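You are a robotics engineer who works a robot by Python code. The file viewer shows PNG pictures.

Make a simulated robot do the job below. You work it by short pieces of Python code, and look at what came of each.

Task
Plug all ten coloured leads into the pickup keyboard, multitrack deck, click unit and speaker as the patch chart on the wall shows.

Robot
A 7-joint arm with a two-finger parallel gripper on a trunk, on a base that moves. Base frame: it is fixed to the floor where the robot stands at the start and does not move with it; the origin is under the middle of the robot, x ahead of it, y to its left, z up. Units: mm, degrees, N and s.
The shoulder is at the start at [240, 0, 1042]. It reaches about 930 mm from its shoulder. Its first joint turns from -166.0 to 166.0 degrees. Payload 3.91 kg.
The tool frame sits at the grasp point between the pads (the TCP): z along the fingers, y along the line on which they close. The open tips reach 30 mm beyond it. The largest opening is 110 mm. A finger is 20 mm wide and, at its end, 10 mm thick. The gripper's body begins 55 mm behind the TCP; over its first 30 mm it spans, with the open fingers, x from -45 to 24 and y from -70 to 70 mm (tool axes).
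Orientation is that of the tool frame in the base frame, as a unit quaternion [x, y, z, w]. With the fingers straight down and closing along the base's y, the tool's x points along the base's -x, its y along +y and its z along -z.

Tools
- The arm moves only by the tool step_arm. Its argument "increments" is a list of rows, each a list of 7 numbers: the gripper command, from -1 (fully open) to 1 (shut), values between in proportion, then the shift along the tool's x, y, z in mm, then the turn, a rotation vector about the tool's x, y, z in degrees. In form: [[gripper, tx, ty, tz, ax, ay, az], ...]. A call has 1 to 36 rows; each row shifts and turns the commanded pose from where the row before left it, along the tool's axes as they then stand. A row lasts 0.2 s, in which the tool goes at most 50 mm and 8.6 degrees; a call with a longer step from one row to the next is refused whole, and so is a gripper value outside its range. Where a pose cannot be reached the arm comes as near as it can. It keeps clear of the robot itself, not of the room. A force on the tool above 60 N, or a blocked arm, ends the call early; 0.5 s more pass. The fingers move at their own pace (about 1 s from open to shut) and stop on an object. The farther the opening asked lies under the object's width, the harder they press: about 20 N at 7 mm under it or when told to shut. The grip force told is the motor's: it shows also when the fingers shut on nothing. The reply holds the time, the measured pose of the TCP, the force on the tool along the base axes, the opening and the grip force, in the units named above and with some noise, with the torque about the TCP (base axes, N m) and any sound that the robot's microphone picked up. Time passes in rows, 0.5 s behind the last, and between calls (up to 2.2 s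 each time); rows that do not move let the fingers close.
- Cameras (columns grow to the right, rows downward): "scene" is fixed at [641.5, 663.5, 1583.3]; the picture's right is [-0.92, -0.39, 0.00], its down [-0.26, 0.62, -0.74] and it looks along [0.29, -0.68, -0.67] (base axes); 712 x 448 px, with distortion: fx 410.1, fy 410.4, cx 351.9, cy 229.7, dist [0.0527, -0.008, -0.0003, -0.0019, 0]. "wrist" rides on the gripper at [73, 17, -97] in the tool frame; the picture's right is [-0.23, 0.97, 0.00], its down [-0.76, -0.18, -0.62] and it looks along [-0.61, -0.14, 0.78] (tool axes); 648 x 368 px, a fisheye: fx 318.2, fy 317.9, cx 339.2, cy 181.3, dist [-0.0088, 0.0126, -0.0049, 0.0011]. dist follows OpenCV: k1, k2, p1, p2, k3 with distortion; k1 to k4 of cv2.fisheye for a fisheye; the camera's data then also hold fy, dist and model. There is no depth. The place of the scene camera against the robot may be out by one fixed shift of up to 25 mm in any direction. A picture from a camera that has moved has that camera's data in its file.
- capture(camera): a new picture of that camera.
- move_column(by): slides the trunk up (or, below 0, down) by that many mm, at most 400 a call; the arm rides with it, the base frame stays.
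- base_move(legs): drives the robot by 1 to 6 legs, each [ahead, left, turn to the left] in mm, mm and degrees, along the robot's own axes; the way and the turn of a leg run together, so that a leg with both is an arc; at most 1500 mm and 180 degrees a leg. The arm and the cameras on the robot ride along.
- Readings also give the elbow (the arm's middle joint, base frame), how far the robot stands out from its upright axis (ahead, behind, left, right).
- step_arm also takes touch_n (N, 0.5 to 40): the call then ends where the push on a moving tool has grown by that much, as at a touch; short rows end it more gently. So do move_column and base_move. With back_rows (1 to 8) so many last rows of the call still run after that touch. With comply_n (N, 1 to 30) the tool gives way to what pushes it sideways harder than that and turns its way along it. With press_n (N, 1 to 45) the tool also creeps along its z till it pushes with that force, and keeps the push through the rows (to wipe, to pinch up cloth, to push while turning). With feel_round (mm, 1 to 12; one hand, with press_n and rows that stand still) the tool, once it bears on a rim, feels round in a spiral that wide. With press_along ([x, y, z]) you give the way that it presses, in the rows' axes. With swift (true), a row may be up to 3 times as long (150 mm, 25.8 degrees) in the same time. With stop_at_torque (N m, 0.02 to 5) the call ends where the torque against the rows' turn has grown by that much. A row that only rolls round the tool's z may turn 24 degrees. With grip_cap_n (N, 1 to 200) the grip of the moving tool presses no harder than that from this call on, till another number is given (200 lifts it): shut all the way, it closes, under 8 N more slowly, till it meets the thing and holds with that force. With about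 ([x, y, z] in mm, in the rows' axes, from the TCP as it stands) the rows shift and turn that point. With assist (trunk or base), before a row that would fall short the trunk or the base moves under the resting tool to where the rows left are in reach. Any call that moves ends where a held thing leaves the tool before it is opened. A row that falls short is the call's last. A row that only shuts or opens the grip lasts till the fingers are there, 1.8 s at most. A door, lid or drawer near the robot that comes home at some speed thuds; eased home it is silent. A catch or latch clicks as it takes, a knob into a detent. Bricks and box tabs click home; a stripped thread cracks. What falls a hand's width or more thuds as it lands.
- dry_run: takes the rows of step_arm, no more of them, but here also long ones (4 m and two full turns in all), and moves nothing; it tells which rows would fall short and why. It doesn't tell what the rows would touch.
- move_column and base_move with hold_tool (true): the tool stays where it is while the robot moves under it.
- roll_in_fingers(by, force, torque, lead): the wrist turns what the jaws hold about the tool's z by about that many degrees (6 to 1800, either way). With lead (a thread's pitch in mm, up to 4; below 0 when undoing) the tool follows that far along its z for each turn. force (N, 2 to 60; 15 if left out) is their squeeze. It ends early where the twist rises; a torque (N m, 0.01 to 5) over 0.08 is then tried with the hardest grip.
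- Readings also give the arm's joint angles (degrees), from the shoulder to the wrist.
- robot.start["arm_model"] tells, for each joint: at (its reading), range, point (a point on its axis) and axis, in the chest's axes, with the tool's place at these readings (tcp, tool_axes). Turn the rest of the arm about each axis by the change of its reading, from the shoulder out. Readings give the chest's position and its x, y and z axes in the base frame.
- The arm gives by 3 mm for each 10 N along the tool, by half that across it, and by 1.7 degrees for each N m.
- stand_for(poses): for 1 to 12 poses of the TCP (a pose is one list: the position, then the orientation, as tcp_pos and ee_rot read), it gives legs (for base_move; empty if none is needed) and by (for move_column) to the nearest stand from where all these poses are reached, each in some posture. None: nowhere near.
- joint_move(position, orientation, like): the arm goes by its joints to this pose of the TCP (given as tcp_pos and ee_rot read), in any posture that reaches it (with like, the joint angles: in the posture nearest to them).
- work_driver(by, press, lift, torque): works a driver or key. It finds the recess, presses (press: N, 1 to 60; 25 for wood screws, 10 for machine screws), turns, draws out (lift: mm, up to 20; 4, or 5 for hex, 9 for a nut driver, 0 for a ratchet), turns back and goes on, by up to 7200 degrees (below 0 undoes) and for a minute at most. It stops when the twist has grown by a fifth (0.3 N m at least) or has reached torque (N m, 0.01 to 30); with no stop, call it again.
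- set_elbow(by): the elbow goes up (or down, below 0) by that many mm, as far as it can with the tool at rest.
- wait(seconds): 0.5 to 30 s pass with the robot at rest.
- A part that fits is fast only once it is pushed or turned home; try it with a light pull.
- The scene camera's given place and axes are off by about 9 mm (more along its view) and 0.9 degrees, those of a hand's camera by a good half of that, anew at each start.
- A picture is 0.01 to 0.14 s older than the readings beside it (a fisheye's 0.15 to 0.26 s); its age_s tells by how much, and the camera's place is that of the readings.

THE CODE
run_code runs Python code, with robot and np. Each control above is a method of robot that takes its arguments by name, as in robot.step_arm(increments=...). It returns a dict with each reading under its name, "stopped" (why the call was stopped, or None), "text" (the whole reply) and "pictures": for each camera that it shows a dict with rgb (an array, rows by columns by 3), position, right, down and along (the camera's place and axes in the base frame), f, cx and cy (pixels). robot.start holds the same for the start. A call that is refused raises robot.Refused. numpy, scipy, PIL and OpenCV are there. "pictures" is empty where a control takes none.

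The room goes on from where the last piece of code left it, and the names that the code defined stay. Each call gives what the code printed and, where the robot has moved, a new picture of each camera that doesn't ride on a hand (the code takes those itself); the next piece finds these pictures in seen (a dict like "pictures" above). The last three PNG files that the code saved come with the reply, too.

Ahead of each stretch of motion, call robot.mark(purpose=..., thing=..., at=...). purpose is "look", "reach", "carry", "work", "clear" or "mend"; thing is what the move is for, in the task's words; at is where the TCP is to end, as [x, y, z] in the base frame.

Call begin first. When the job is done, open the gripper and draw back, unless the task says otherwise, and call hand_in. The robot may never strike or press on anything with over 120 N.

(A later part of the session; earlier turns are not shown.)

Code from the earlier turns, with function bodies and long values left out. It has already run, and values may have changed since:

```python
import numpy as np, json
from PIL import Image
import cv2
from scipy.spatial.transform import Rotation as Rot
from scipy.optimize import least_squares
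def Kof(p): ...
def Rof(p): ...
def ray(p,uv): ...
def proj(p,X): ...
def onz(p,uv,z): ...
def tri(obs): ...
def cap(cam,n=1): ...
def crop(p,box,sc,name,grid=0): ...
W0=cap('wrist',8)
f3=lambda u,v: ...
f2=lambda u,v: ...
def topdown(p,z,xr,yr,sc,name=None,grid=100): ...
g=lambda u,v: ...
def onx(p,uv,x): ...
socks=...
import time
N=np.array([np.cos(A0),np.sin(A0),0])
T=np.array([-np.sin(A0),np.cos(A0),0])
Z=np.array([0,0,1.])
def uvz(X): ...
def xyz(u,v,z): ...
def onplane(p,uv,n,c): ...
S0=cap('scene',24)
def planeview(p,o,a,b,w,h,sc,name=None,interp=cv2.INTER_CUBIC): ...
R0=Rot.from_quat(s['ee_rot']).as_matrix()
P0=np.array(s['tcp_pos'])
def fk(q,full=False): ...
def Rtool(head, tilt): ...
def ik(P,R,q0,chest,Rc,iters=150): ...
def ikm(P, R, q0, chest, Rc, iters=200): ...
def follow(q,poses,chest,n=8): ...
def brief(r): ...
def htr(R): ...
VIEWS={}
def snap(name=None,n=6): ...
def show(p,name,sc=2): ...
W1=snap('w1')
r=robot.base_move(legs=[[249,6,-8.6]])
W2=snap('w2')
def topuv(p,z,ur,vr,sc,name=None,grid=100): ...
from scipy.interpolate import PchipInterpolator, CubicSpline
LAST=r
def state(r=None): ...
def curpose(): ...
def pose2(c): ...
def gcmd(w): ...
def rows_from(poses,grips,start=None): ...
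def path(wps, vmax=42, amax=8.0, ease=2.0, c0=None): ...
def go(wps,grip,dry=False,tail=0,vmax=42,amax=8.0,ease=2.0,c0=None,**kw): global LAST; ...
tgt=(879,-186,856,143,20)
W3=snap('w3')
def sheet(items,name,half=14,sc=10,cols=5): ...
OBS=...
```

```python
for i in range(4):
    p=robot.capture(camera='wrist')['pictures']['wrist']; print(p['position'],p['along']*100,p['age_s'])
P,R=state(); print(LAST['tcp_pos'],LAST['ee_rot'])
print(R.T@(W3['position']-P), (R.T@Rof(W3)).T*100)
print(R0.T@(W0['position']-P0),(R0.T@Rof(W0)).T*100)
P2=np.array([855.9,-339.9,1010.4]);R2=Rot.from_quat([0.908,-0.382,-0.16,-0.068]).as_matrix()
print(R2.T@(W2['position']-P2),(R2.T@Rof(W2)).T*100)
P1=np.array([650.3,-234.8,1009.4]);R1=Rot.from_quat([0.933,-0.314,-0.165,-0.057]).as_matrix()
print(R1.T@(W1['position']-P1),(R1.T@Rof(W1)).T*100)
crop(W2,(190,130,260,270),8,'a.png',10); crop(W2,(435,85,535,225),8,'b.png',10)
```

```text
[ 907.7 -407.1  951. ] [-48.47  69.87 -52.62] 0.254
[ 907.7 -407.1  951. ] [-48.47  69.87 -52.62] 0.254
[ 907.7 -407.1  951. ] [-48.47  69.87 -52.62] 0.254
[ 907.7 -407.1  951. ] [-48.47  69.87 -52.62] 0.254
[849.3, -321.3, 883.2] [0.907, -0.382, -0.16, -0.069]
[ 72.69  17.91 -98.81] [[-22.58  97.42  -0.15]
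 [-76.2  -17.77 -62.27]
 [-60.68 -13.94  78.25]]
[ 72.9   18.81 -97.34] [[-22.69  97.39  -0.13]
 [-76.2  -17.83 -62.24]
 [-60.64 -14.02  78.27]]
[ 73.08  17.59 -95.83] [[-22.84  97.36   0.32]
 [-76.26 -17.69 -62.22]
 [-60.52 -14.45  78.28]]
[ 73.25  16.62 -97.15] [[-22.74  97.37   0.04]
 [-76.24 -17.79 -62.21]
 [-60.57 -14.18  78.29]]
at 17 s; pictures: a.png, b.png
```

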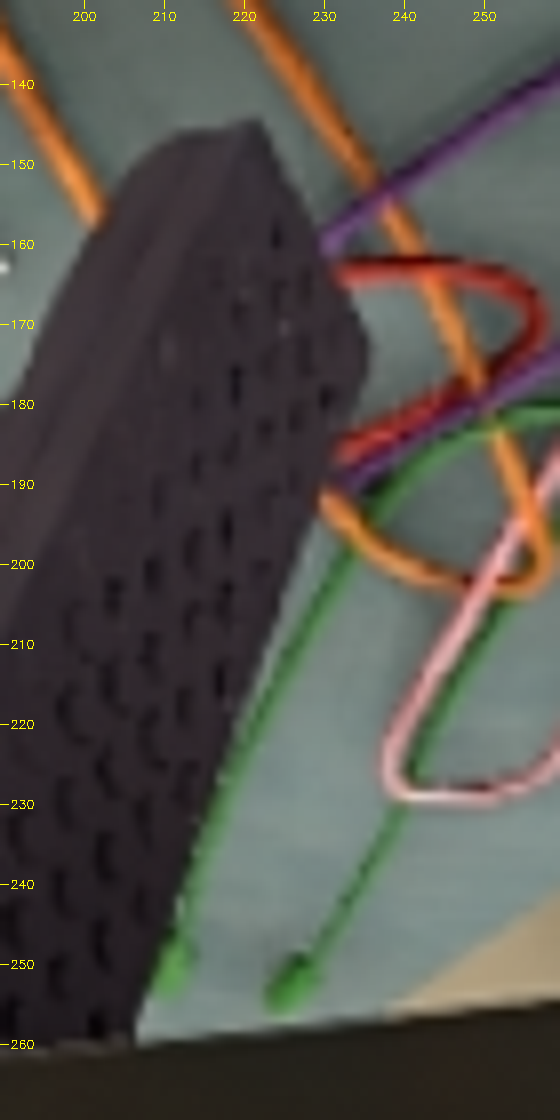

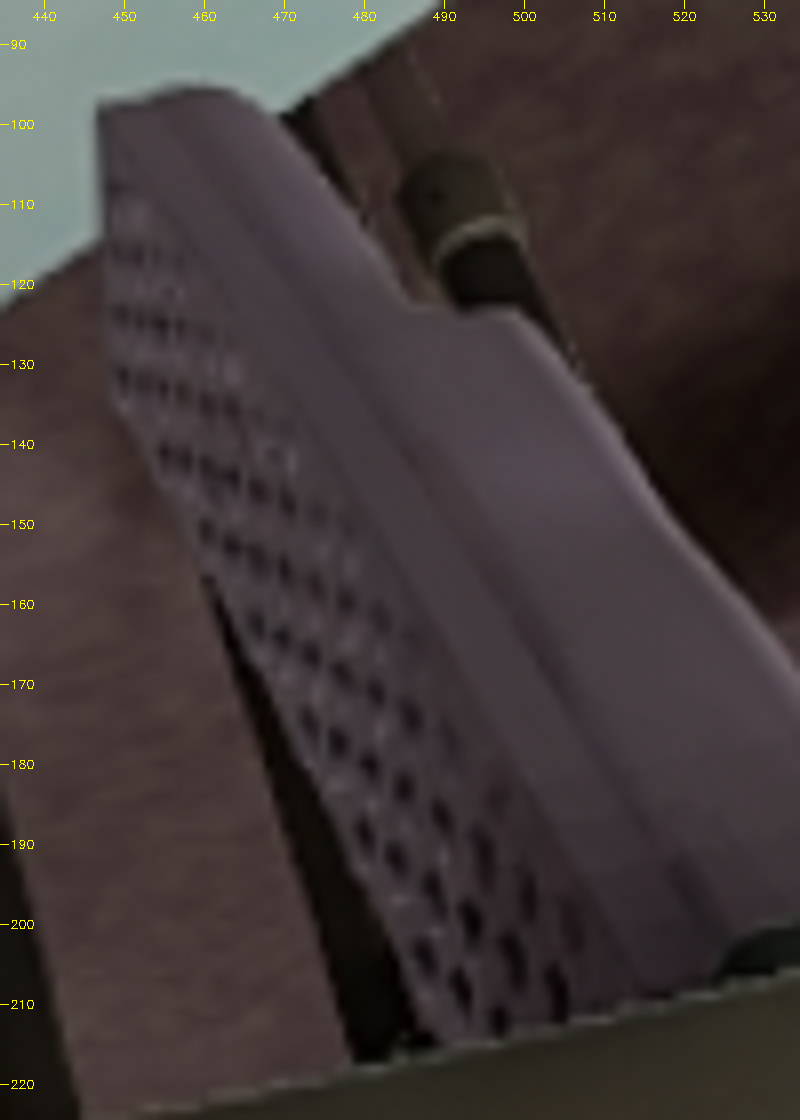

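```python
a_=np.radians(13.13); p_=np.radians(38.49)
rt=np.array([-np.sin(a_),np.cos(a_),0]); al=np.array([-np.sin(p_)*np.cos(a_),-np.sin(p_)*np.sin(a_),np.cos(p_)])
Mr=np.array([rt,np.cross(al,rt),al]).T; Mt=np.array([73.,17.,-97.])
def toolof(p):
    q=p.get('raw',p)
    U,_,Vt=np.linalg.svd(Rof(q)); R=U@Vt@Mr.T
    return q['position']-R@Mt,R
def fix(p,d):
    q0=p.get('raw',p); q=dict(p); q['raw']={k:q0[k] for k in ['position','right','down','along']}
    U,_,Vt=np.linalg.svd(Rof(q0)); R=U@Vt
    q['position']=q0['position']+R@d[:3]; R=R@Rot.from_rotvec(np.radians(d[3:6])).as_matrix()
    q['right'],q['down'],q['along']=R.T; return q
TOOLCAM=dict(W3); TOOLCAM.update(position=Mt,right=Mr[:,0],down=Mr[:,1],along=Mr[:,2])
OBS={'whB':{'w3':(343.4,118.0),'w2':(326.1,32.8),'w0':(388.6,219.0),'s':(419.7,205.6)},
'whA':{'w2':(286.7,44.6),'w0':(406.6,227.1),'s':(408.8,208.8)},
'teA':{'w3':(546.9,121.6),'w2':(476.3,40.7),'w0':(325.3,165.5),'s':(468.9,202.3)},
'teB':{'w3':(586.7,109.6),'w2':(509.2,32.0),'w0':(300.2,158.3),'s':(478.1,198.6)},
'piA':{'w3':(352.9,194.6),'w2':(335.9,102.8),'w0':(430.2,186.9)},
'piB':{'w2':(367.0,108.0),'w0':(423.5,170.4)},
'yeA':{'w3':(146.3,230.1),'w2':(170.5,148.9),'s':(355.9,247.2)},
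'yeB':{'w3':(171.9,241.9),'w2':(189.7,162.6),'w1':(31.9,49.3),'s':(363.7,256.2)}}
FP=[((10,-16,30),(293.3,127.3)),((-10,-16,30),(305.5,157)),((10,16,30),(363.6,112.2)),
    ((10,-55.05,30),(222,144.5)),((-10,-55.05,30),(236.8,173.5)),((10,55.05,30),(446.7,97.3)),((-10,55.05,30),(447.8,133.5))]
FL=[((-10,-55.05),(229.5,190)),((-10,-55.05),(206.5,258)),((-10,55.05),(461,158)),((-10,55.05),(487,213)),((-10,-16),(302,185)),((-10,-16),(294.5,248)),((10,16),(380.5,235)),((10,55.05),(514,207))]
print(proj(TOOLCAM,np.array([f[0] for f in FP],float))-np.array([f[1] for f in FP]))
def bundle(OBS,useF=True,extra=None,sig=None,verbose=True):
    keys=list(OBS); X0=np.array([tri([(VIEWS[v],uv) for v,uv in OBS[k].items()])[0] for k in keys])
    def res(x,parts=False):
        dw,ds=x[:6],x[6:12]; X=x[14:].reshape(-1,3); out=[]; lab=[]
        C={v:fix(VIEWS[v],ds if v=='s' else dw) for v in {v for o in OBS.values() for v in o}}
        for k,Xi in zip(keys,X):
            for v,uv in OBS[k].items(): out.append((proj(C[v],Xi)-uv)/0.5); lab.append(k+v)
        if useF:
            tc=fix(TOOLCAM,dw)
            for Xi,uv in FP: out.append((proj(tc,np.array([np.sign(Xi[0])*(10+x[12]),Xi[1]+np.sign(Xi[1])*x[13],Xi[2]]))-uv)/1.0); lab.append('F')
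            for (a,b),uv in FL:
                d=ray(tc,uv); pp=np.array([np.sign(a)*(10+x[12]),b+np.sign(b)*x[13],0])-tc['position']; n=np.cross(pp,Z); n/=np.linalg.norm(n)
                out.append([d@n*318/1.0]); lab.append('L')
        out+= [dw[:3]/4,dw[3:]/.5,ds[:3]/15,ds[3:]/.8,x[12:14]/.5]; lab+=['p']*5
        if extra: out.append(extra(dict(zip(keys,X)))); lab.append('extra')
        return (lab,out) if parts else np.concatenate(out)
    sol=least_squares(res,np.r_[np.zeros(14),X0.ravel()],loss='soft_l1',f_scale=2)
    sd=np.sqrt(np.diag(np.linalg.inv(sol.jac.T@sol.jac)))
    print('dw',sol.x[:6],sd[:6]); print('ds',sol.x[6:12],sd[6:12],'pad',sol.x[12:14])
    lab,out=res(sol.x,True)
    if verbose: print(' '.join('%s:%s'%(l,np.round(np.array(o),1)) for l,o in zip(lab,out)))
    X=dict(zip(keys,sol.x[14:].reshape(-1,3)))
    for k in keys: print(k,uvz(X[k]))
    return sol.x[:6],sol.x[6:12],X
flat=lambda X:(np.array([X[k][2] for k in X])-np.mean([X[k][2] for k in X]))/0.7
DW,DS,LM=bundle(OBS,False,flat)
DW,DS,LM=bundle(OBS,True,flat)
```

```text
[[ 6.65 -1.33]
 [ 6.43  3.98]
 [ 5.81 -0.69]
 [ 2.84 -0.45]
 [ 3.67  2.1 ]
 [ 7.54 -0.54]
 [ 8.03  0.82]]
dw [ 3.04 -1.59 -3.2  -0.86  0.2   0.29] [2.02 3.34 3.03 0.15 0.29 0.25]
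ds [11.29  2.43  1.42  0.54 -0.35 -0.99] [ 9.6  10.78  9.19  0.54  0.49  0.43] pad [-0. -0.]
whBw3:[-1.1  0.1] whBw2:[ 1.6 -0.1] whBw0:[-0.4 -0.3] whBs:[ 0.  -0.3] whAw2:[-0.2  0.2] whAw0:[-0.8 -1.5] whAs:[-1.  -0.6] teAw3:[-1.1 -0.8] teAw2:[3.4 0.5] teAw0:[0.6 0.8] teAs:[0.1 0.4] teBw3:[-0.8 -0.7] teBw2:[2.6 0.4] teBw0:[1.  0.3] teBs:[-0.1 -0.1] piAw3:[-1.9 -1.3] piAw2:[2.3 1. ] piAw0:[-0.3 -0.4] piBw2:[-0.4  0.1] piBw0:[-0.5 -0.4] yeAw3:[-0.8 -0.2] yeAw2:[0.6 1. ] yeAs:[ 0.5 -0.9] yeBw3:[0.2 0.5] yeBw2:[1.7 3.8] yeBw1:[-6.5 -1.8] yeBs:[0.3 1.6] p:[ 0.8 -0.4 -0.8] p:[-1.7  0.4  0.6] p:[0.8 0.2 0.1] p:[ 0.7 -0.4 -1.2] p:[-0. -0.] extra:[ 0.1  0.5  0.2  0.2  1.5  0.3 -0.9 -2. ]
whB [ 858.67 -176.91  826.3 ]
whA [ 880.66 -145.24  826.58]
teA [ 740.54 -269.01  826.38]
teB [ 724.35 -302.62  826.36]
piA [ 792.92 -112.78  827.26]
piB [ 760.2  -126.36  826.43]
yeA [925.83  74.01 825.6 ]
yeB [889.67  94.9  824.84]
dw [ 2.15 -1.6  -4.08 -0.94  0.31  0.15] [0.24 0.31 0.81 0.09 0.07 0.14]
ds [10.61  3.37 -0.25  0.57 -0.35 -1.11] [ 9.38 10.47  8.87  0.53  0.49  0.36] pad [-0.35  0.4 ]
whBw3:[-1.2  0.2] whBw2:[ 1.8 -0.1] whBw0:[-0.5 -0.4] whBs:[ 0.1 -0.3] whAw2:[-0.3  0.2] whAw0:[-0.8 -1.6] whAs:[-1.  -0.6] teAw3:[-1.2 -0.7] teAw2:[3.8 0.5] teAw0:[0.5 0.9] teAs:[0.2 0.4] teBw3:[-0.9 -0.6] teBw2:[3.1 0.4] teBw0:[0.9 0.4] teBs:[-0.1 -0.1] piAw3:[-2.  -1.4] piAw2:[2.5 1.1] piAw0:[-0.3 -0.4] piBw2:[-0.3  0.1] piBw0:[-0.4 -0.3] yeAw3:[-0.7 -0.4] yeAw2:[0.6 1.1] yeAs:[ 0.4 -0.8] yeBw3:[0.2 0.3] yeBw2:[1.6 3.9] yeBw1:[-5.8 -1.6] yeBs:[0.3 1.6] F:[ 0.7 -0.7] F:[0.1 2.2] F:[-0.5 -0.1] F:[-0.6 -0.2] F:[-0.4  0.1] F:[-0.5  0.1] F:[ 0.2 -0.9] L:[-0.6] L:[0.] L:[-0.5] L:[-1.1] L:[-0.2] L:[-0.1] L:[0.1] L:[0.7] p:[ 0.5 -0.4 -1. ] p:[-1.9  0.6  0.3] p:[ 0.7  0.2 -0. ] p:[ 0.7 -0.4 -1.4] p:[-0.7  0.8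] extra:[ 0.   0.5  0.1 -0.   1.5  0.2 -0.7 -1.6]
whB [ 859.3  -176.58  826.51]
whA [ 881.27 -144.7   826.81]
teA [ 741.25 -269.28  826.54]
teB [ 725.14 -303.01  826.48]
piA [ 793.13 -112.44  827.52]
piB [ 760.44 -126.11  826.62]
yeA [925.87  75.56 826.01]
yeB [889.59  96.27 825.36]
at 17 s; pictures: none, as the robot has not moved
```

```python
def W(p): return fix(p,DW)
def S(p): return fix(p,DS)
ZP=826.5
def plugview(p,c,head,z,name=None,w=80,h=100,sc=8):
    a=np.radians(head); f=np.cos(a)*N+np.sin(a)*T; rgt=np.cross(f,Z)
    im=planeview(p,xyz(c[0],c[1],z)+f*h/2-rgt*w/2,rgt,-f,w,h,sc)
    for k in range(-h//2+10,h//2,10):
        y=int((h/2-k)*sc); cv2.line(im,(0,y),(10,y),(255,255,0),1); cv2.putText(im,str(k),(12,y+4),0,.4,(255,255,0),1); cv2.drawMarker(im,(w*sc//2,y),(255,0,255),0,7,1)
    for k in range(-w//2+10,w//2,10):
        x=int((w/2+k)*sc); cv2.line(im,(x,0),(x,10),(255,255,0),1); cv2.putText(im,str(k),(x-8,22),0,.4,(255,255,0),1)
    if name: Image.fromarray(im).save(name)
    return im
a=plugview(W(W3),(882,-193),143,ZP); b=plugview(W(W3),(1020,-115),-45,ZP)
Image.fromarray(np.hstack([a,b])).save('a.png')
S1=cap('scene',8)
topuv(S(S0),ZP-4,(620,1200),(-520,680),1.2,'b.png');
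```

```text
at 17 s; pictures: a.png, b.png
```

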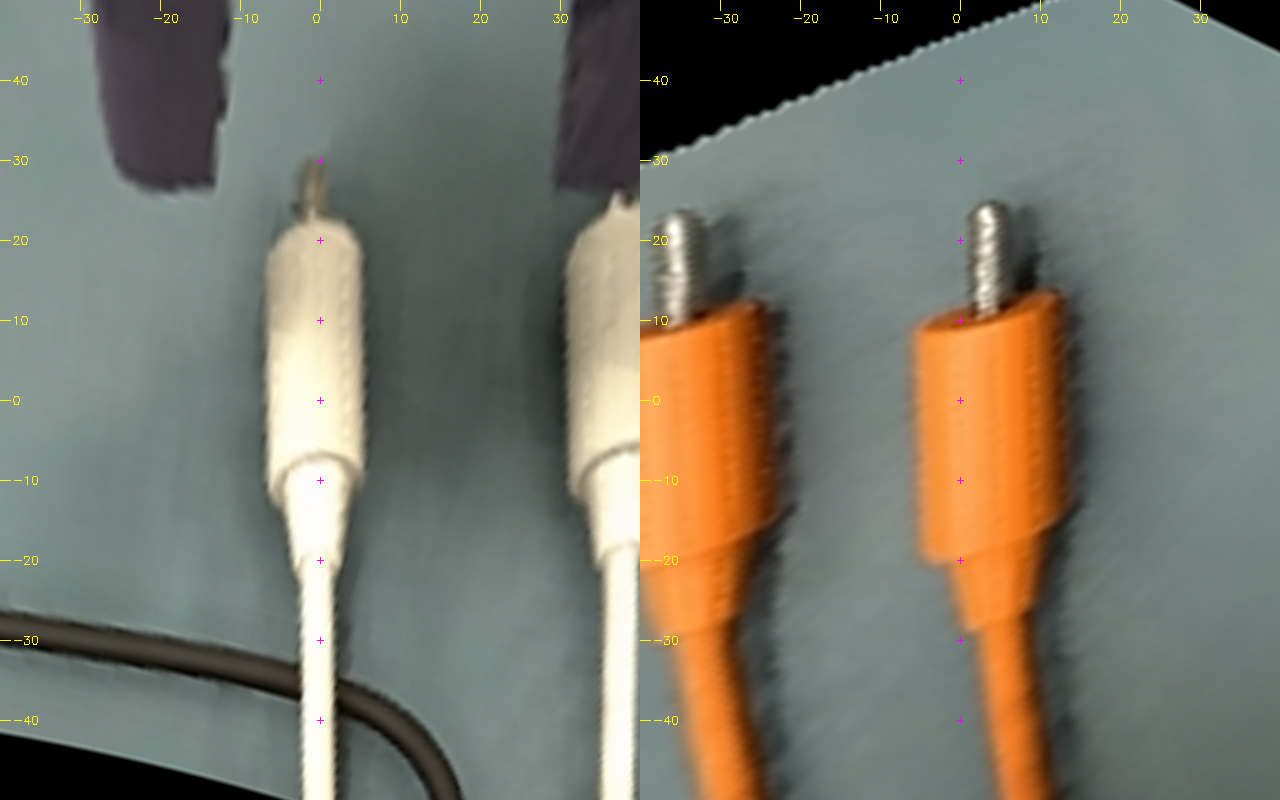

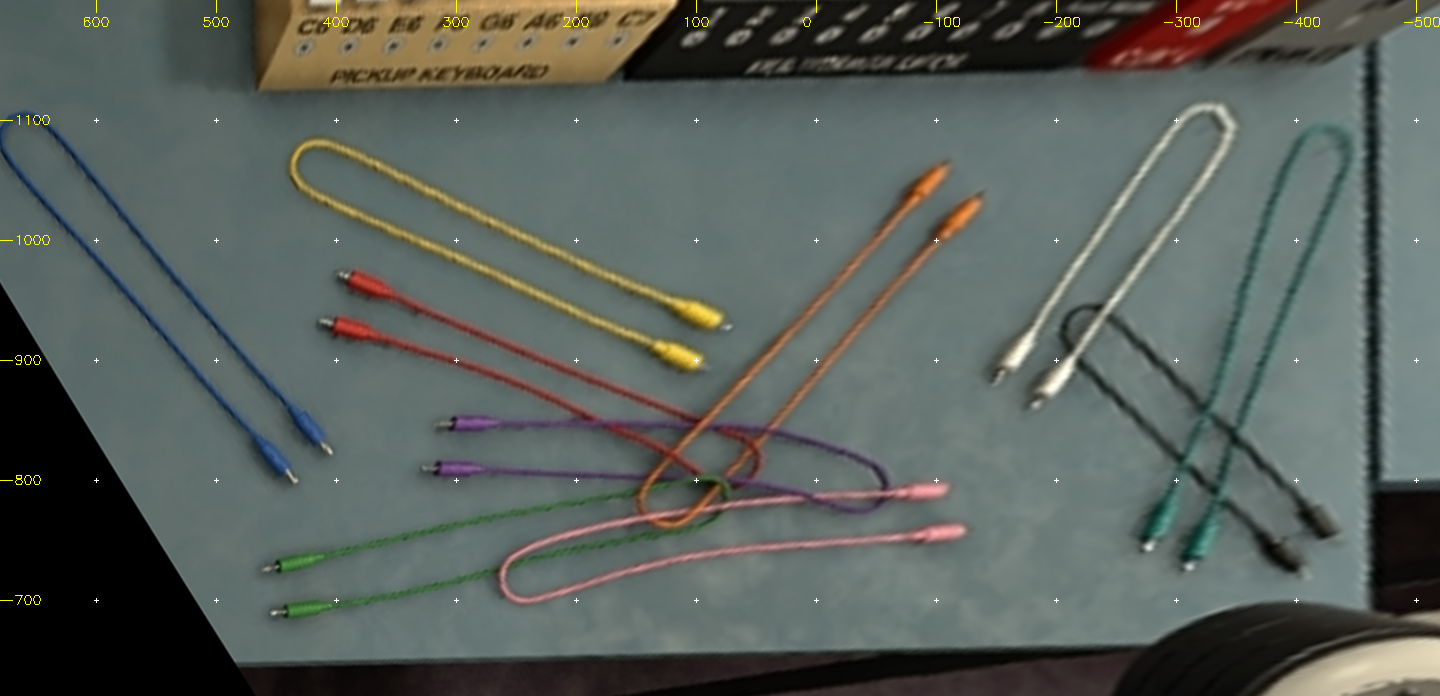

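```python
from scipy.ndimage import map_coordinates
from scipy.optimize import minimize
RB,LB,LPIN,RPIN=6.0,28.0,14.0,1.75
def fdir(head,pitch=0):
    a=np.radians(head); b=np.radians(pitch); return np.cos(b)*(np.cos(a)*N+np.sin(a)*T)+np.sin(b)*Z
def outline(cam,B,f):
    # silhouette points and outward 3D offsets of a plug whose barrel front centre is B and axis f
    pts=[];nr=[];tag=[]
    v=cam['position']-(B-14*f); vp=v-(v@f)*f; vp/=np.linalg.norm(vp); sd=np.cross(f,vp)
    for sg in (-1,1):
        for t in np.linspace(-LB+1,-1,14): pts.append(B+t*f+sg*RB*sd); nr.append(sg*sd); tag.append(0)
        for t in np.linspace(.35,.95,4): pts.append(B+(-LB-10*t)*f+sg*(4-t)*sd); nr.append(sg*sd); tag.append(1)
        for t in np.linspace(8,12,3): pts.append(B+t*f+sg*RPIN*sd); nr.append(sg*sd); tag.append(2)
    behind=(v@f)<0
    for a in np.radians(np.linspace(-75,75,12)):
        r=np.cos(a)*vp*(1 if behind else -1)+np.sin(a)*sd
        pts.append(B+RB*r); nr.append(f+.3*r*abs(np.sin(a))); tag.append(3)
    for a in np.radians([-75,-62,-50,50,62,75]):
        r=np.cos(a)*vp*(-1 if behind else 1)+np.sin(a)*sd
        pts.append(B-LB*f+RB*r); nr.append(-f+.5*r); tag.append(4)
    vt=cam['position']-(B+12*f); vt/=np.linalg.norm(vt); e=f-(f@vt)*vt; e/=np.linalg.norm(e)
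    for a in np.radians([-40,0,40]):
        r=np.cos(a)*e+np.sin(a)*sd; pts.append(B+(LPIN-RPIN)*f+RPIN*r); nr.append(r); tag.append(5)
    pts=np.array(pts); nr=np.array(nr)
    uv=proj(cam,pts); n=proj(cam,pts+.3*nr)-uv; n/=np.linalg.norm(n,axis=1)[:,None]
    return uv,n,np.array(tag)
def samp(img,uv):
    return cv2.remap(img,uv[:,0].astype(np.float32)[None],uv[:,1].astype(np.float32)[None],cv2.INTER_LINEAR,borderMode=cv2.BORDER_REPLICATE)[0]
def feat(p):
    im=p['rgb'].astype(np.float32)+6
    sm=im.sum(2,keepdims=True)
    return np.ascontiguousarray(np.dstack([im/sm*300,np.log(sm)*35]).astype(np.float32))
def escore(img,cam,B,f,d=1.2,use=None):
    uv,n,tag=outline(cam,B,f)
    e=np.linalg.norm(samp(img,uv+d*n)-samp(img,uv-d*n),axis=1)
    e=np.sqrt(e+4)
    if use is not None: e=e[use(uv,tag)]
    return e.mean()
def fitplug(cam,B0,head0,z=None,rng=8,hr=10,name=None,pitch=0):
    z=z or ZP; img=feat(cam); best=[]
    B0=np.array(B0[:2],float)
    def sc(x,d): 
        f=fdir(x[2],pitch); return escore(img,cam,xyz(x[0],x[1],z)+14*f,f,d)
    c0=B0-14*np.array([np.cos(np.radians(head0)),np.sin(np.radians(head0))])
    px=np.linalg.norm(np.diff(proj(cam,np.array([xyz(*c0,z),xyz(*c0,z)+np.cross(fdir(head0),Z)])),axis=0))
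    for du in np.arange(-rng,rng+.1,2):
        for dv in np.arange(-rng,rng+.1,2):
            for dh in np.arange(-hr,hr+.1,5):
                x=np.r_[c0+[du,dv],head0+dh]; best.append((sc(x,max(1.2,1.4*px)),x))
    best.sort(key=lambda b:-b[0]); out=[]
    for _,x in best[:6]:
        for d in (max(1.2,1.0*px),1.0):
            x=minimize(lambda y:-sc(y,d),x,method='Nelder-Mead',options=dict(initial_simplex=x+np.vstack([np.zeros(3),np.diag([.8,.8,2])]),xatol=.03,fatol=1e-3)).x
        out.append((sc(x,1.0),x))
    out.sort(key=lambda b:-b[0]); x=out[0][1]; f=fdir(x[2],pitch); B=xyz(x[0],x[1],z)+14*f
    print('plug front',uvz(B),'head %.1f score %.2f'%(x[2],out[0][0]))
    if name: overlay(cam,B,f,name)
    return uvz(B),x[2]
def overlay(cam,B,f,name,half=(80,70),sc=6,marks=()):
    uv,n,tag=outline(cam,B,f); c=uv.mean(0).round().astype(int); x0,y0=c[0]-half[0],c[1]-half[1]
    im=np.array(Image.fromarray(cam['rgb']).crop((x0,y0,x0+2*half[0],y0+2*half[1])).resize((2*half[0]*sc,2*half[1]*sc),Image.BICUBIC))
    for q in uv: cv2.circle(im,(int((q[0]-x0+.5)*sc),int((q[1]-y0+.5)*sc)),2,(255,0,255),-1)
    for q in marks: cv2.circle(im,(int((q[0]-x0+.5)*sc),int((q[1]-y0+.5)*sc)),1,(0,255,0),-1)
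    Image.fromarray(im).save(name)
t0=time.time()
B,h=fitplug(W(W3),(868,-183),143,name='a.png'); print(time.time()-t0)
B2,h2=fitplug(W(W3),(1025,-125),-45,name='b.png')
for nm,b,hh in [('whB',(868,-183),143),('whA',(890,-152),143),('teA',(753,-275),158),('orB',(1025,-125),-45),('piB',(759,-112),-85)]:
    print(nm); fitplug(W(W3),b,hh,rng=6) if nm!='piB' else None; fitplug(W(W2),b,hh,rng=6); fitplug(S(S0),b,hh,rng=6)
```

```text
plug front [ 868.13 -183.66  826.5 ] head 143.6 score 4.89
3.609127998352051
plug front [1024.94 -125.28  826.5 ] head -42.7 score 7.40
whB
plug front [ 868.13 -183.66  826.5 ] head 143.6 score 4.89
plug front [ 869.72 -182.72  826.5 ] head 142.4 score 4.58
plug front [ 869.77 -184.96  826.5 ] head 141.2 score 5.32
whA
plug front [ 889.56 -152.36  826.5 ] head 143.9 score 4.95
plug front [ 890.78 -151.32  826.5 ] head 143.1 score 4.93
plug front [ 896.36 -155.52  826.5 ] head 139.6 score 4.90
teA
plug front [ 751.02 -274.56  826.5 ] head 156.8 score 5.48
plug front [ 753.27 -272.7   826.5 ] head 156.4 score 5.72
plug front [ 752.16 -275.18  826.5 ] head 158.1 score 5.56
orB
plug front [1024.94 -125.28  826.5 ] head -42.7 score 7.40
plug front [1024.75 -125.76  826.5 ] head -45.1 score 6.66
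plug front [1026.2  -123.15  826.5 ] head -45.7 score 7.30
piB
plug front [ 759.15 -113.21  826.5 ] head -85.7 score 5.34
plug front [ 756.1  -109.65  826.5 ] head -84.2 score 5.33
at 17 s; pictures: a.png, b.png
```

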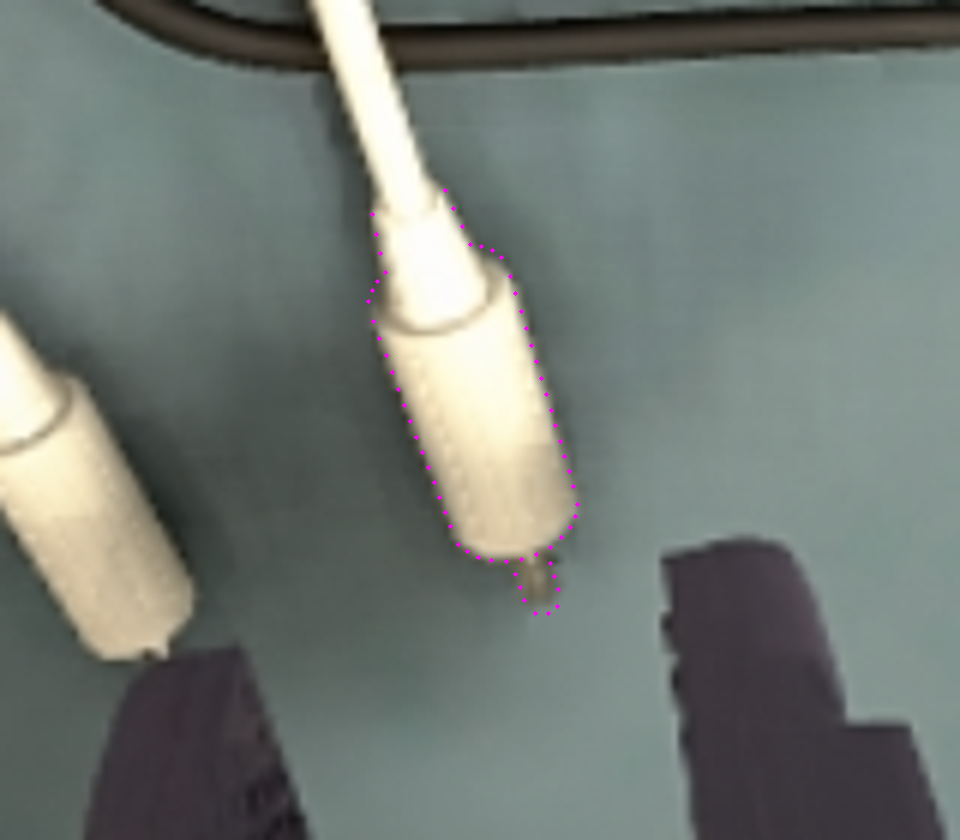

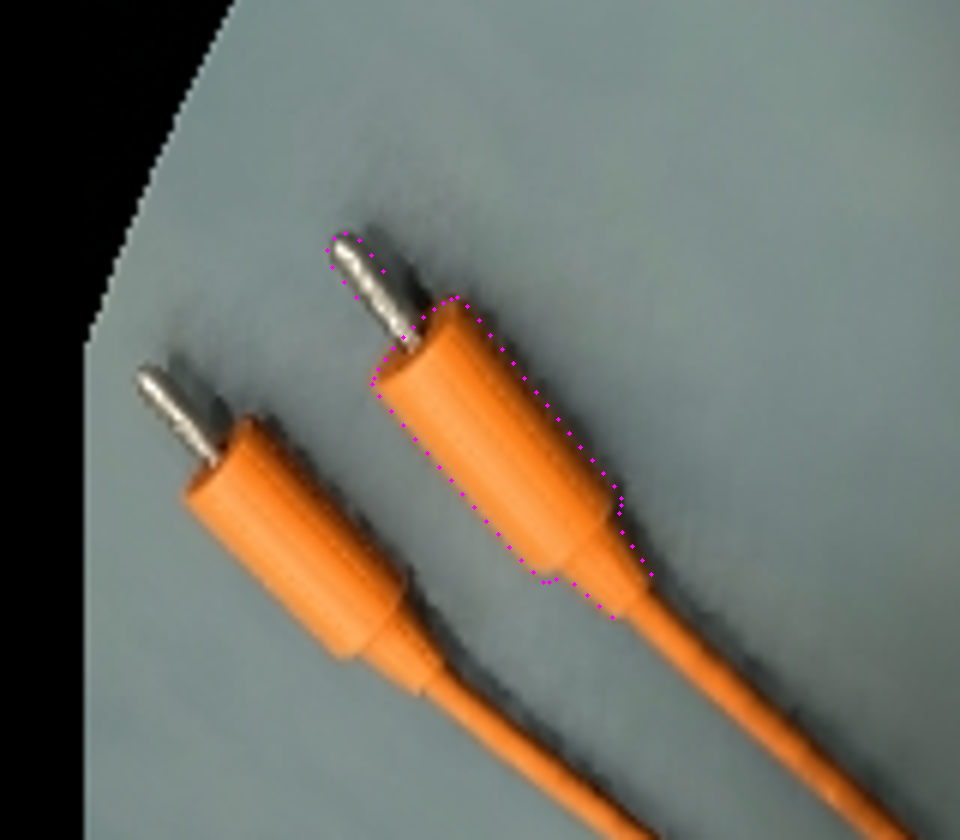

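```python
def camstate():
    return toolof(robot.capture(camera='wrist')['pictures']['wrist'])
def state(r=None):
    if r is None: return camstate()
    return np.array(r['tcp_pos'],float),Rot.from_quat(r['ee_rot']).as_matrix()
def brief(r):
    P,R=camstate()
    F=P+30*R[:,2]; h,t,ro=htr(R)
    print('t%.1f'%r['time'],'F',uvz(F),'head %.2f tilt %.2f roll %.2f'%(h,t,ro),'(rd-cam',(R.T@(np.array(r['tcp_pos'])-P)).round(1),') f',uvz(np.array(r['wrist_force'])).round(1),'w',r['width'],'gf',r['finger_force'],'q',np.round(r['joint angles']),'stop',r['stopped'])
    known=('time','tcp_pos','ee_rot','wrist_force','torque','width','finger_force','joint angles','elbow','trunk travel','robot x','stands out','chest','joints allow')
    for l in r['text'].split('\n'):
        if not l.startswith(known): print('   >',l)
def run(cs,grip,**kw):
    global LAST
    gs=grip if hasattr(grip,'__len__') else [grip]*len(cs)
    LAST=robot.step_arm(increments=rows_from([pose2(c) for c in cs],gs),**kw); brief(LAST); return LAST
print(curpose())
BACK=16.0
Fg=B-BACK*uvz(fdir(h)); print(Fg)
robot.mark(purpose='reach',thing='white lead',at=list(pose2((Fg[0],Fg[1],825,h,20))[0]))
cs=[(Fg[0],Fg[1],z,h,20) for z in [850,845,840,835,831,829,827.5,826.5,825.5,824.5,823.5,822.5,821.5,820.5,819.5]]
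run(cs,gcmd(32),touch_n=2.0)
W4=snap('w4'); show(W4,'a.png')
```

```text
[ 878.67 -187.5   856.9   142.86   20.12]
[ 881.01 -193.15  826.5 ]
t20.7 F [ 880.18 -191.3   824.75] head 143.62 tilt 20.10 roll -0.05 (rd-cam [2.  0.3 0.2] ) f [0.3 0.5 0.7] w 32.0 gf 0.0 q [  75.   94. -109.   95.  109.  -83. -129.] stop stopped in row 13: the force on the tool changed by as much as was asked; the commanded pose now lies on the row's line, as far along as the tool got
   > stopped in row 13: the force on the tool changed by as much as was asked; the commanded pose now lies on the row's line, as far along as the tool got
at 21 s; pictures: scene, a.png
```

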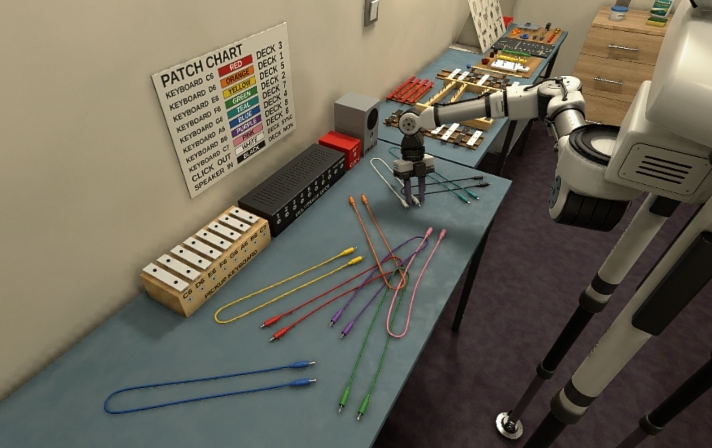

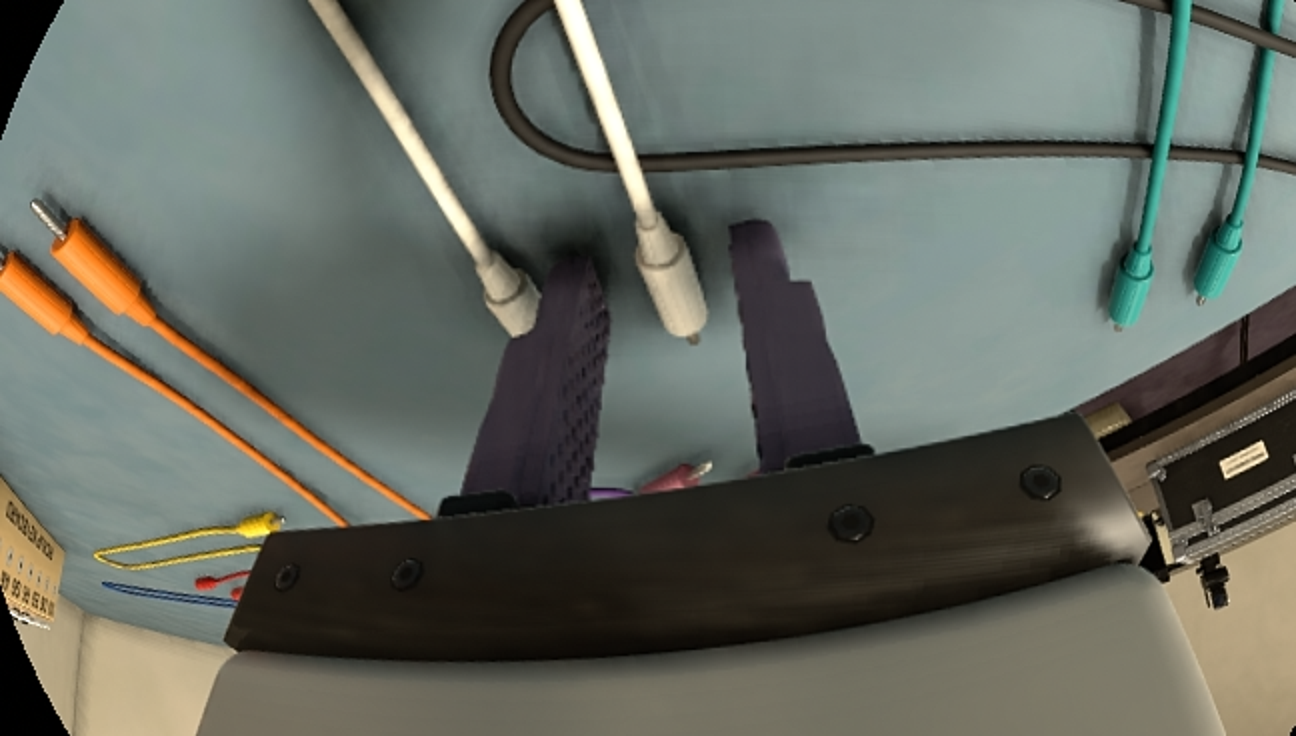

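```python
for z in (825,826.5,828):
    print(z)
    for b,hh in [((868,-183),143),((751,-274.5),157),((1025,-125),-44)]:
        fitplug(W(W3),b,hh,z=z,rng=2,hr=0); fitplug(W(W4),b,hh,z=z,rng=4,hr=0)
print(LAST['text'])
```

```text
825
plug front [ 867.15 -182.6   825.  ] head 143.6 score 4.97
plug front [ 864.85 -180.82  825.  ] head 143.7 score 5.20
plug front [ 748.84 -274.67  825.  ] head 156.8 score 5.60
plug front [ 745.35 -273.63  825.  ] head 156.9 score 5.47
plug front [1025.65 -123.46  825.  ] head -42.9 score 7.45
plug front [1024.29 -121.91  825.  ] head -43.7 score 7.34
826.5
plug front [ 868.13 -183.66  826.5 ] head 143.6 score 4.89
plug front [ 866.25 -182.23  826.5 ] head 143.7 score 5.15
plug front [ 751.09 -274.6   826.5 ] head 156.8 score 5.48
plug front [ 748.87 -273.75  826.5 ] head 156.2 score 5.31
plug front [1024.96 -125.23  826.5 ] head -42.7 score 7.40
plug front [1023.69 -124.26  826.5 ] head -42.8 score 7.27
828
plug front [ 869.37 -184.78  828.  ] head 143.5 score 4.76
plug front [ 868.07 -184.04  828.  ] head 144.0 score 5.06
plug front [ 753.65 -274.62  828.  ] head 156.6 score 5.34
plug front [ 751.85 -273.81  828.  ] head 156.5 score 5.13
plug front [1024.35 -127.03  828.  ] head -42.7 score 7.31
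plug front [1022.6  -126.71  828.  ] head -43.6 score 7.10
time: 20.7
tcp_pos: [850.8, -327.6, 852.0]
ee_rot: [0.91, -0.376, -0.161, -0.066]
wrist_force: [0.4, 0.4, 0.7]
torque: [0.0, -0.01, 0.02]
width: 32.0
finger_force: 0.0
joint angles: [75.0, 94.4, -108.9, 94.7, 109.4, -83.0, -129.0]
elbow: [560.4, -400.5, 1159.1]
joints allow a turn about the tool's z of: [320.0, -40.0]
trunk travel left (down, up): [-660.0, 23.0]
robot x, y, heading: [251.2, -11.7, -8.6]
stands out: [751.0, 340.0, 340.0, 404.0]
chest position: [386.0, -32.2, 1144.2]
chest axes: [[0.9891, -0.1471, 0.0001], [0.1471, 0.9891, 0.0], [-0.0001, 0.0, 1.0]]
stopped in row 13: the force on the tool changed by as much as was asked; the commanded pose now lies on the row's line, as far along as the tool got
at 21 s; pictures: none, as the robot has not moved
```

```python
EST={}
def meas(r):
    P1,R1=camstate(); P2=np.array(r['tcp_pos'],float); R2=Rot.from_quat(r['ee_rot']).as_matrix()
    Rm=Rot.from_matrix([R1,R2]).mean().as_matrix()
    return (P1+P2)/2,Rm
SM=0.62**2; SR=0.08**2
def fuse(r,q=0.0,qr=0.0):
    Pm,Rm=meas(r); f=np.array(r['wrist_force'],float)
    C=EST['C']+np.eye(3)*q
    if np.linalg.norm(f)>2.0:
        zt=Rm[:,2]; Pm=Pm-(0.15*f+0.15*(f@zt)*zt)
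    inn=Pm-EST['P']
    if np.linalg.norm(inn)>3.5+2*np.sqrt(np.trace(C)): print('   !! big innovation',uvz(inn)); C=C+np.eye(3)*25
    K=C@np.linalg.inv(C+np.eye(3)*(SM+(0.08*np.linalg.norm(f))**2*(np.linalg.norm(f)>2)))
    EST['P']=EST['P']+K@inn; EST['C']=(np.eye(3)-K)@C
    e=Rot.from_matrix(Rm@EST['R'].T).as_rotvec(); v=EST['V']+qr
    if np.degrees(np.linalg.norm(e))>1.0: print('   !! big turn innovation',np.degrees(e)); v+=1
    k=v/(v+SR+(0.05*np.linalg.norm(f))**2*(np.linalg.norm(f)>2)); EST['R']=Rot.from_rotvec(k*e).as_matrix()@EST['R']; EST['V']=(1-k)*v
    EST['inn']=uvz(inn); EST['einn']=np.degrees(e)
def state(r=None): return EST['P'].copy(),EST['R'].copy()
import re
def step(rows,**kw):
    global LAST
    r=robot.step_arm(increments=rows,**kw); LAST=r
    P,R=state(); Ps=[P]; Rs=[R]
    for row in rows:
        P=P+R@np.array(row[1:4]); R=R@Rot.from_rotvec(np.radians(row[4:7])).as_matrix(); Ps.append(P); Rs.append(R)
    L=sum(np.linalg.norm(row[1:4]) for row in rows); A=sum(np.linalg.norm(row[4:7]) for row in rows)
    q=(0.05+L/700+A/300)**2; qr=(0.005+A/1500+L/8000)**2
    if r['stopped'] or any(k in kw for k in ('press_n','comply_n')):
        Pm,Rm=meas(r); Pa=np.array(Ps); best=None
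        for i in range(len(rows)):
            d=Pa[i+1]-Pa[i]; l=d@d
            if l<1e-6: continue
            t=np.clip((Pm-Pa[i])@d/l,0,1); X=Pa[i]+t*d; e=np.linalg.norm(X-Pm)
            if best is None or e<best[0]: best=(e,X,d/np.sqrt(l),i,t)
        if best is not None and 'as was asked' in str(r['stopped']) and 'back_rows' not in kw:
            i,t=best[3:]; P=best[1]; R=Rs[i]@Rot.from_rotvec(t*np.radians(rows[i][4:7])).as_matrix()
            EST['C']=EST['C']+np.outer(best[2],best[2])*25
        else:
            P,R=Pm,Rm; EST['C']=EST['C']+np.eye(3)*25; qr=1
    EST['P'],EST['R']=P,R; fuse(r,q,qr); return r
def brief(r):
    P,R=state(); F=P+30*R[:,2]; h,t,ro=htr(R)
    print('t%.1f'%r['time'],'F',uvz(F),'head %.2f tilt %.2f roll %.2f'%(h,t,ro),'inn',EST['inn'].round(1),'f',uvz(np.array(r['wrist_force'])).round(1),'w',r['width'],'gf',r['finger_force'],'q',np.round(r['joint angles']),'STOP' if r['stopped'] else '')
    known=('time','tcp_pos','ee_rot','wrist_force','torque','width','finger_force','joint angles','elbow','trunk travel','robot x','stands out','chest','joints allow')
    for l in r['text'].split('\n'):
        if not l.startswith(known): print('   >',l)
def run(cs,grip,**kw):
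    gs=list(grip) if hasattr(grip,'__len__') else [grip]*len(cs)
    for i in range(0,len(cs),36):
        r=step(rows_from([pose2(c) for c in cs[i:i+36]],gs[i:i+36]),**kw)
        if r['stopped']: break
    brief(r); return r
def curpose(near=None):
    P,R=state(); h,t,ro=htr(R)
    j7=LAST['joint angles'][6]
    if h<-20 and j7<-30: h+=360      # wound past 180 to the left
    return np.r_[uvz(P+30*R[:,2]),h,t]
def go(wps,grip,dry=False,tail=0,vmax=42,amax=8.0,ease=2.0,**kw):
    cs=path(wps,vmax,amax,ease); cs=cs+[cs[-1]]*tail
    gs=[grip(i,len(cs)) for i in range(len(cs))] if callable(grip) else [grip]*len(cs)
    if dry:
        k=int(np.ceil(len(cs)/36)); idx=list(range(len(cs)-1,-1,-k))[::-1]
        d=robot.dry_run(increments=rows_from([pose2(cs[i]) for i in idx],[gs[i] for i in idx])); print(len(cs),'rows; dry:',d['text']); return 'every row is in reach' in d['text']
    return run(cs,gs,**kw)
def snap(name=None,n=6):
    p=cap('wrist',n); p['noisy']={k:p[k] for k in ['position','right','down','along']}
    P,R=state(); Rc_=R@Mr
    p.update(position=P+R@Mt,right=Rc_[:,0],down=Rc_[:,1],along=Rc_[:,2]); p['width']=LAST['width']
    if name: VIEWS[name]=p
    return p
# start the filter from the last two stands
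Pm,Rm=meas(LAST); Rg=Rtool(h,20)
F3=(np.array([878.67,-187.5])+[879.21,-186.4])/2+(Fg[:2]-[878.67,-187.5])
F4=uvz(Pm+30*Rm[:,2]); print(F3,F4)
Fe=np.r_[(F3+F4[:2])/2,F4[2]]
EST.update(P=xyz(*Fe)-30*Rm[:,2],R=Rm,C=np.diag([.2,.2,.38]),V=SR)
W4=snap('w4'); B4,h4=fitplug(W(W4),B,h,rng=4,hr=0); print(curpose())
r=step([[1,0,0,0,0,0,0]]); brief(r)
W5=snap('w5'); B5,h5=fitplug(W(W5),B,h,rng=4,hr=0,name='a.png')
```

```text
[ 881.28 -192.6 ] [ 880.83 -191.96  824.28]
plug front [ 868.09 -184.18  826.5 ] head 144.1 score 5.13
[ 881.06 -192.28  824.28  143.6    20.07]
t22.1 F [ 880.98 -192.16  824.28] head 143.62 tilt 20.09 roll -0.03 inn [-0.2  0.3  0. ] f [ 0.3 -0.1  0.1] w 10.4 gf 20.0 q [  75.   94. -109.   95.  109.  -83. -129.] 
   > mean force: [0.04, 0.09, 0.15]
plug front [ 868.09 -182.77  826.5 ] head 144.0 score 4.63
at 22 s; pictures: scene, a.png
```

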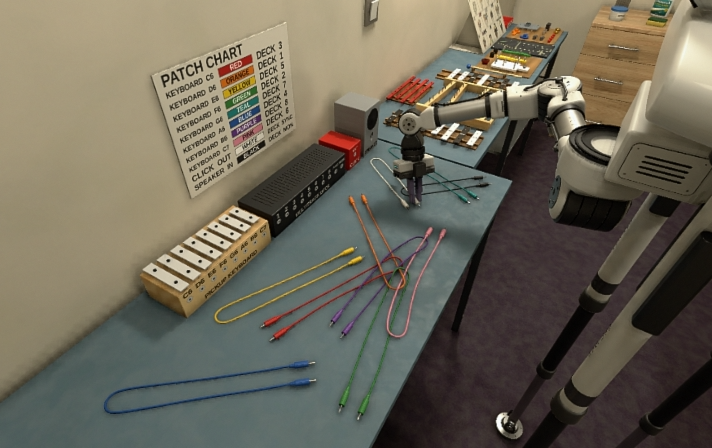

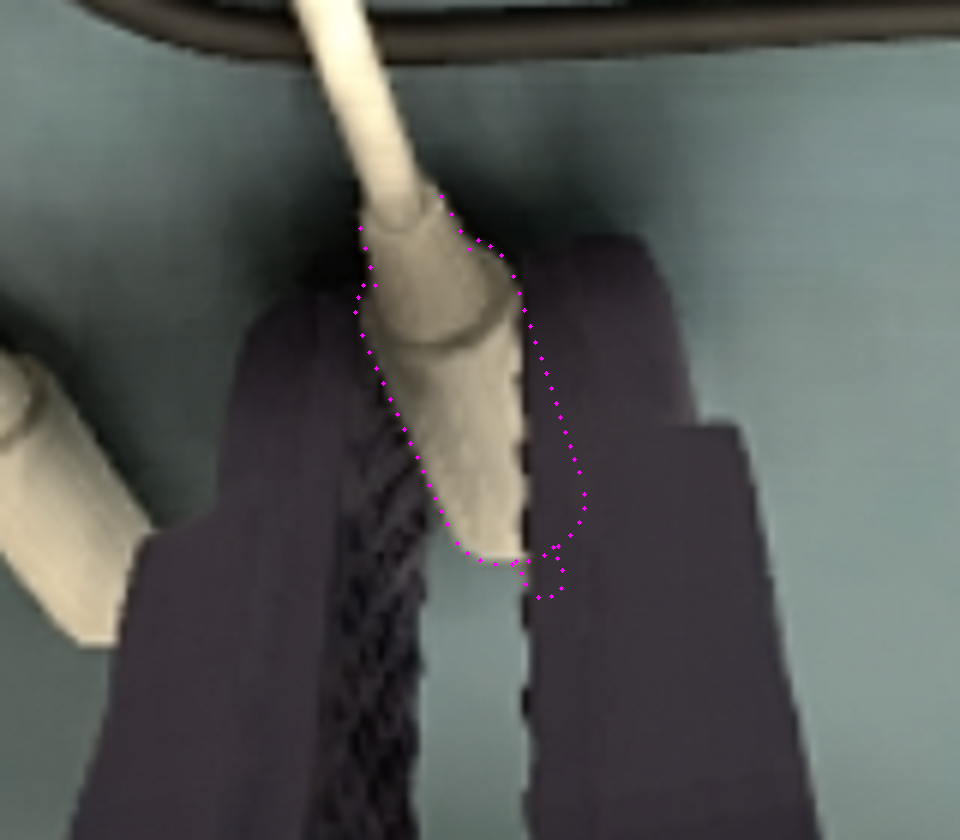

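```python
ZT=821.0; ZP=826.8
Sc=S(S0)
base=np.array([uvz(onz(Sc,g(*uv),ZT)) for uv in [(287,1190),(707,800),(727,787),(1077,465),(1088,452),(1150,393),(1163,388),(1233,320)]]); print(base)
k=np.polyfit(base[:4,1],base[:4,0],1); print(k,np.degrees(np.arctan(-k[0])))
hN=np.degrees(np.arctan(-k[0])); nf=fdir(hN); cf=xyz(k[1],0,0)@nf
SK={n:uvz(onplane(Sc,g(*uv),nf,cf)) for n,uv in socks.items()}
for n in SK: print(n,SK[n])
def inhand_nom(): pass
P,R=state(); BH=R.T@(xyz(*B5)-P); FH=R.T@fdir(h5); print(BH,FH)
tg=SK['SYNC']-(35+14+16)*uvz(fdir(hN)); tg[2]+=-2.4
wps=[(890,-193,875,135,20),(980,-185,905,65,20),(tg[0]-12,tg[1],tg[2]+6,hN+4,20),(tg[0],tg[1],tg[2],hN,20)]
go(wps,1,dry=True)
```

```text
[[1125.57  464.94  821.  ]
 [1136.69  171.43  821.  ]
 [1134.39  157.65  821.  ]
 [1144.33 -208.71  821.  ]
 [1146.54 -225.65  821.  ]
 [1150.01 -310.83  821.  ]
 [1145.8  -321.3   821.  ]
 [1150.8  -428.58  821.  ]]
[  -0.03 1139.27] 1.575514661347159
C6 [1127.06  444.01  862.62]
D6 [1128.02  408.83  862.88]
E6 [1129.01  373.12  862.45]
F6 [1129.98  337.81  862.81]
G6 [1130.96  302.2   862.45]
A6 [1131.93  266.81  862.42]
B6 [1132.93  230.57  861.7 ]
C7 [1133.89  195.49  861.85]
d1 [1135.53  136.05  861.43]
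d2 [1136.51  100.14  861.22]
d3 [1137.5    64.43  861.5 ]
d4 [1138.49   28.18  861.68]
d5 [1139.48   -7.56  861.71]
d6 [1140.47  -43.64  860.95]
d7 [1141.44  -79.09  861.39]
d8 [1142.42 -114.72  861.05]
SYNC [1143.41 -150.54  860.59]
MON [1144.4  -186.48  860.03]
OUT [1146.74 -271.7   858.59]
IN [1149.92 -387.24  863.17]
[-15.73   0.09  33.4 ] [-0.94  0.01  0.34]
21 rows; dry: every row is in reach
at 22 s; pictures: scene
```

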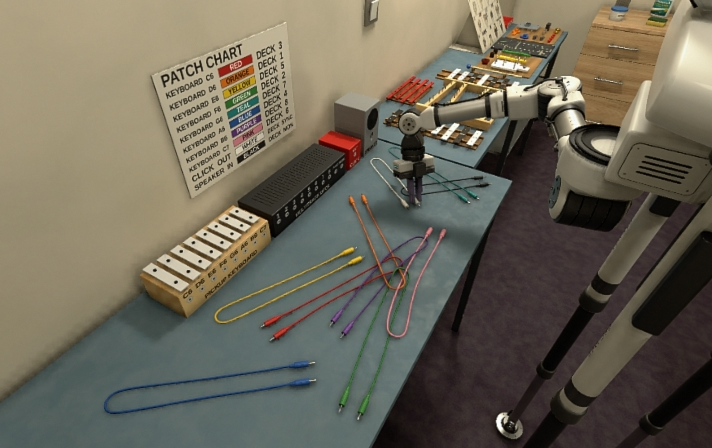

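```python
robot.mark(purpose='carry',thing='white lead',at=list(pose2(wps[-1])[0]))
go(wps,1,tail=1)
W6=snap('w6'); show(W6,'a.png')
```

```text
t26.9 F [1079.08 -152.14  858.58] head 1.69 tilt 20.18 roll -0.43 inn [0.8 0.5 0.5] f [-0.3 -0.3 -0.1] w 10.4 gf 19.9 q [  60.  106. -116.   94.   95.  -46.   31.]
at 27 s; pictures: scene, a.png
```

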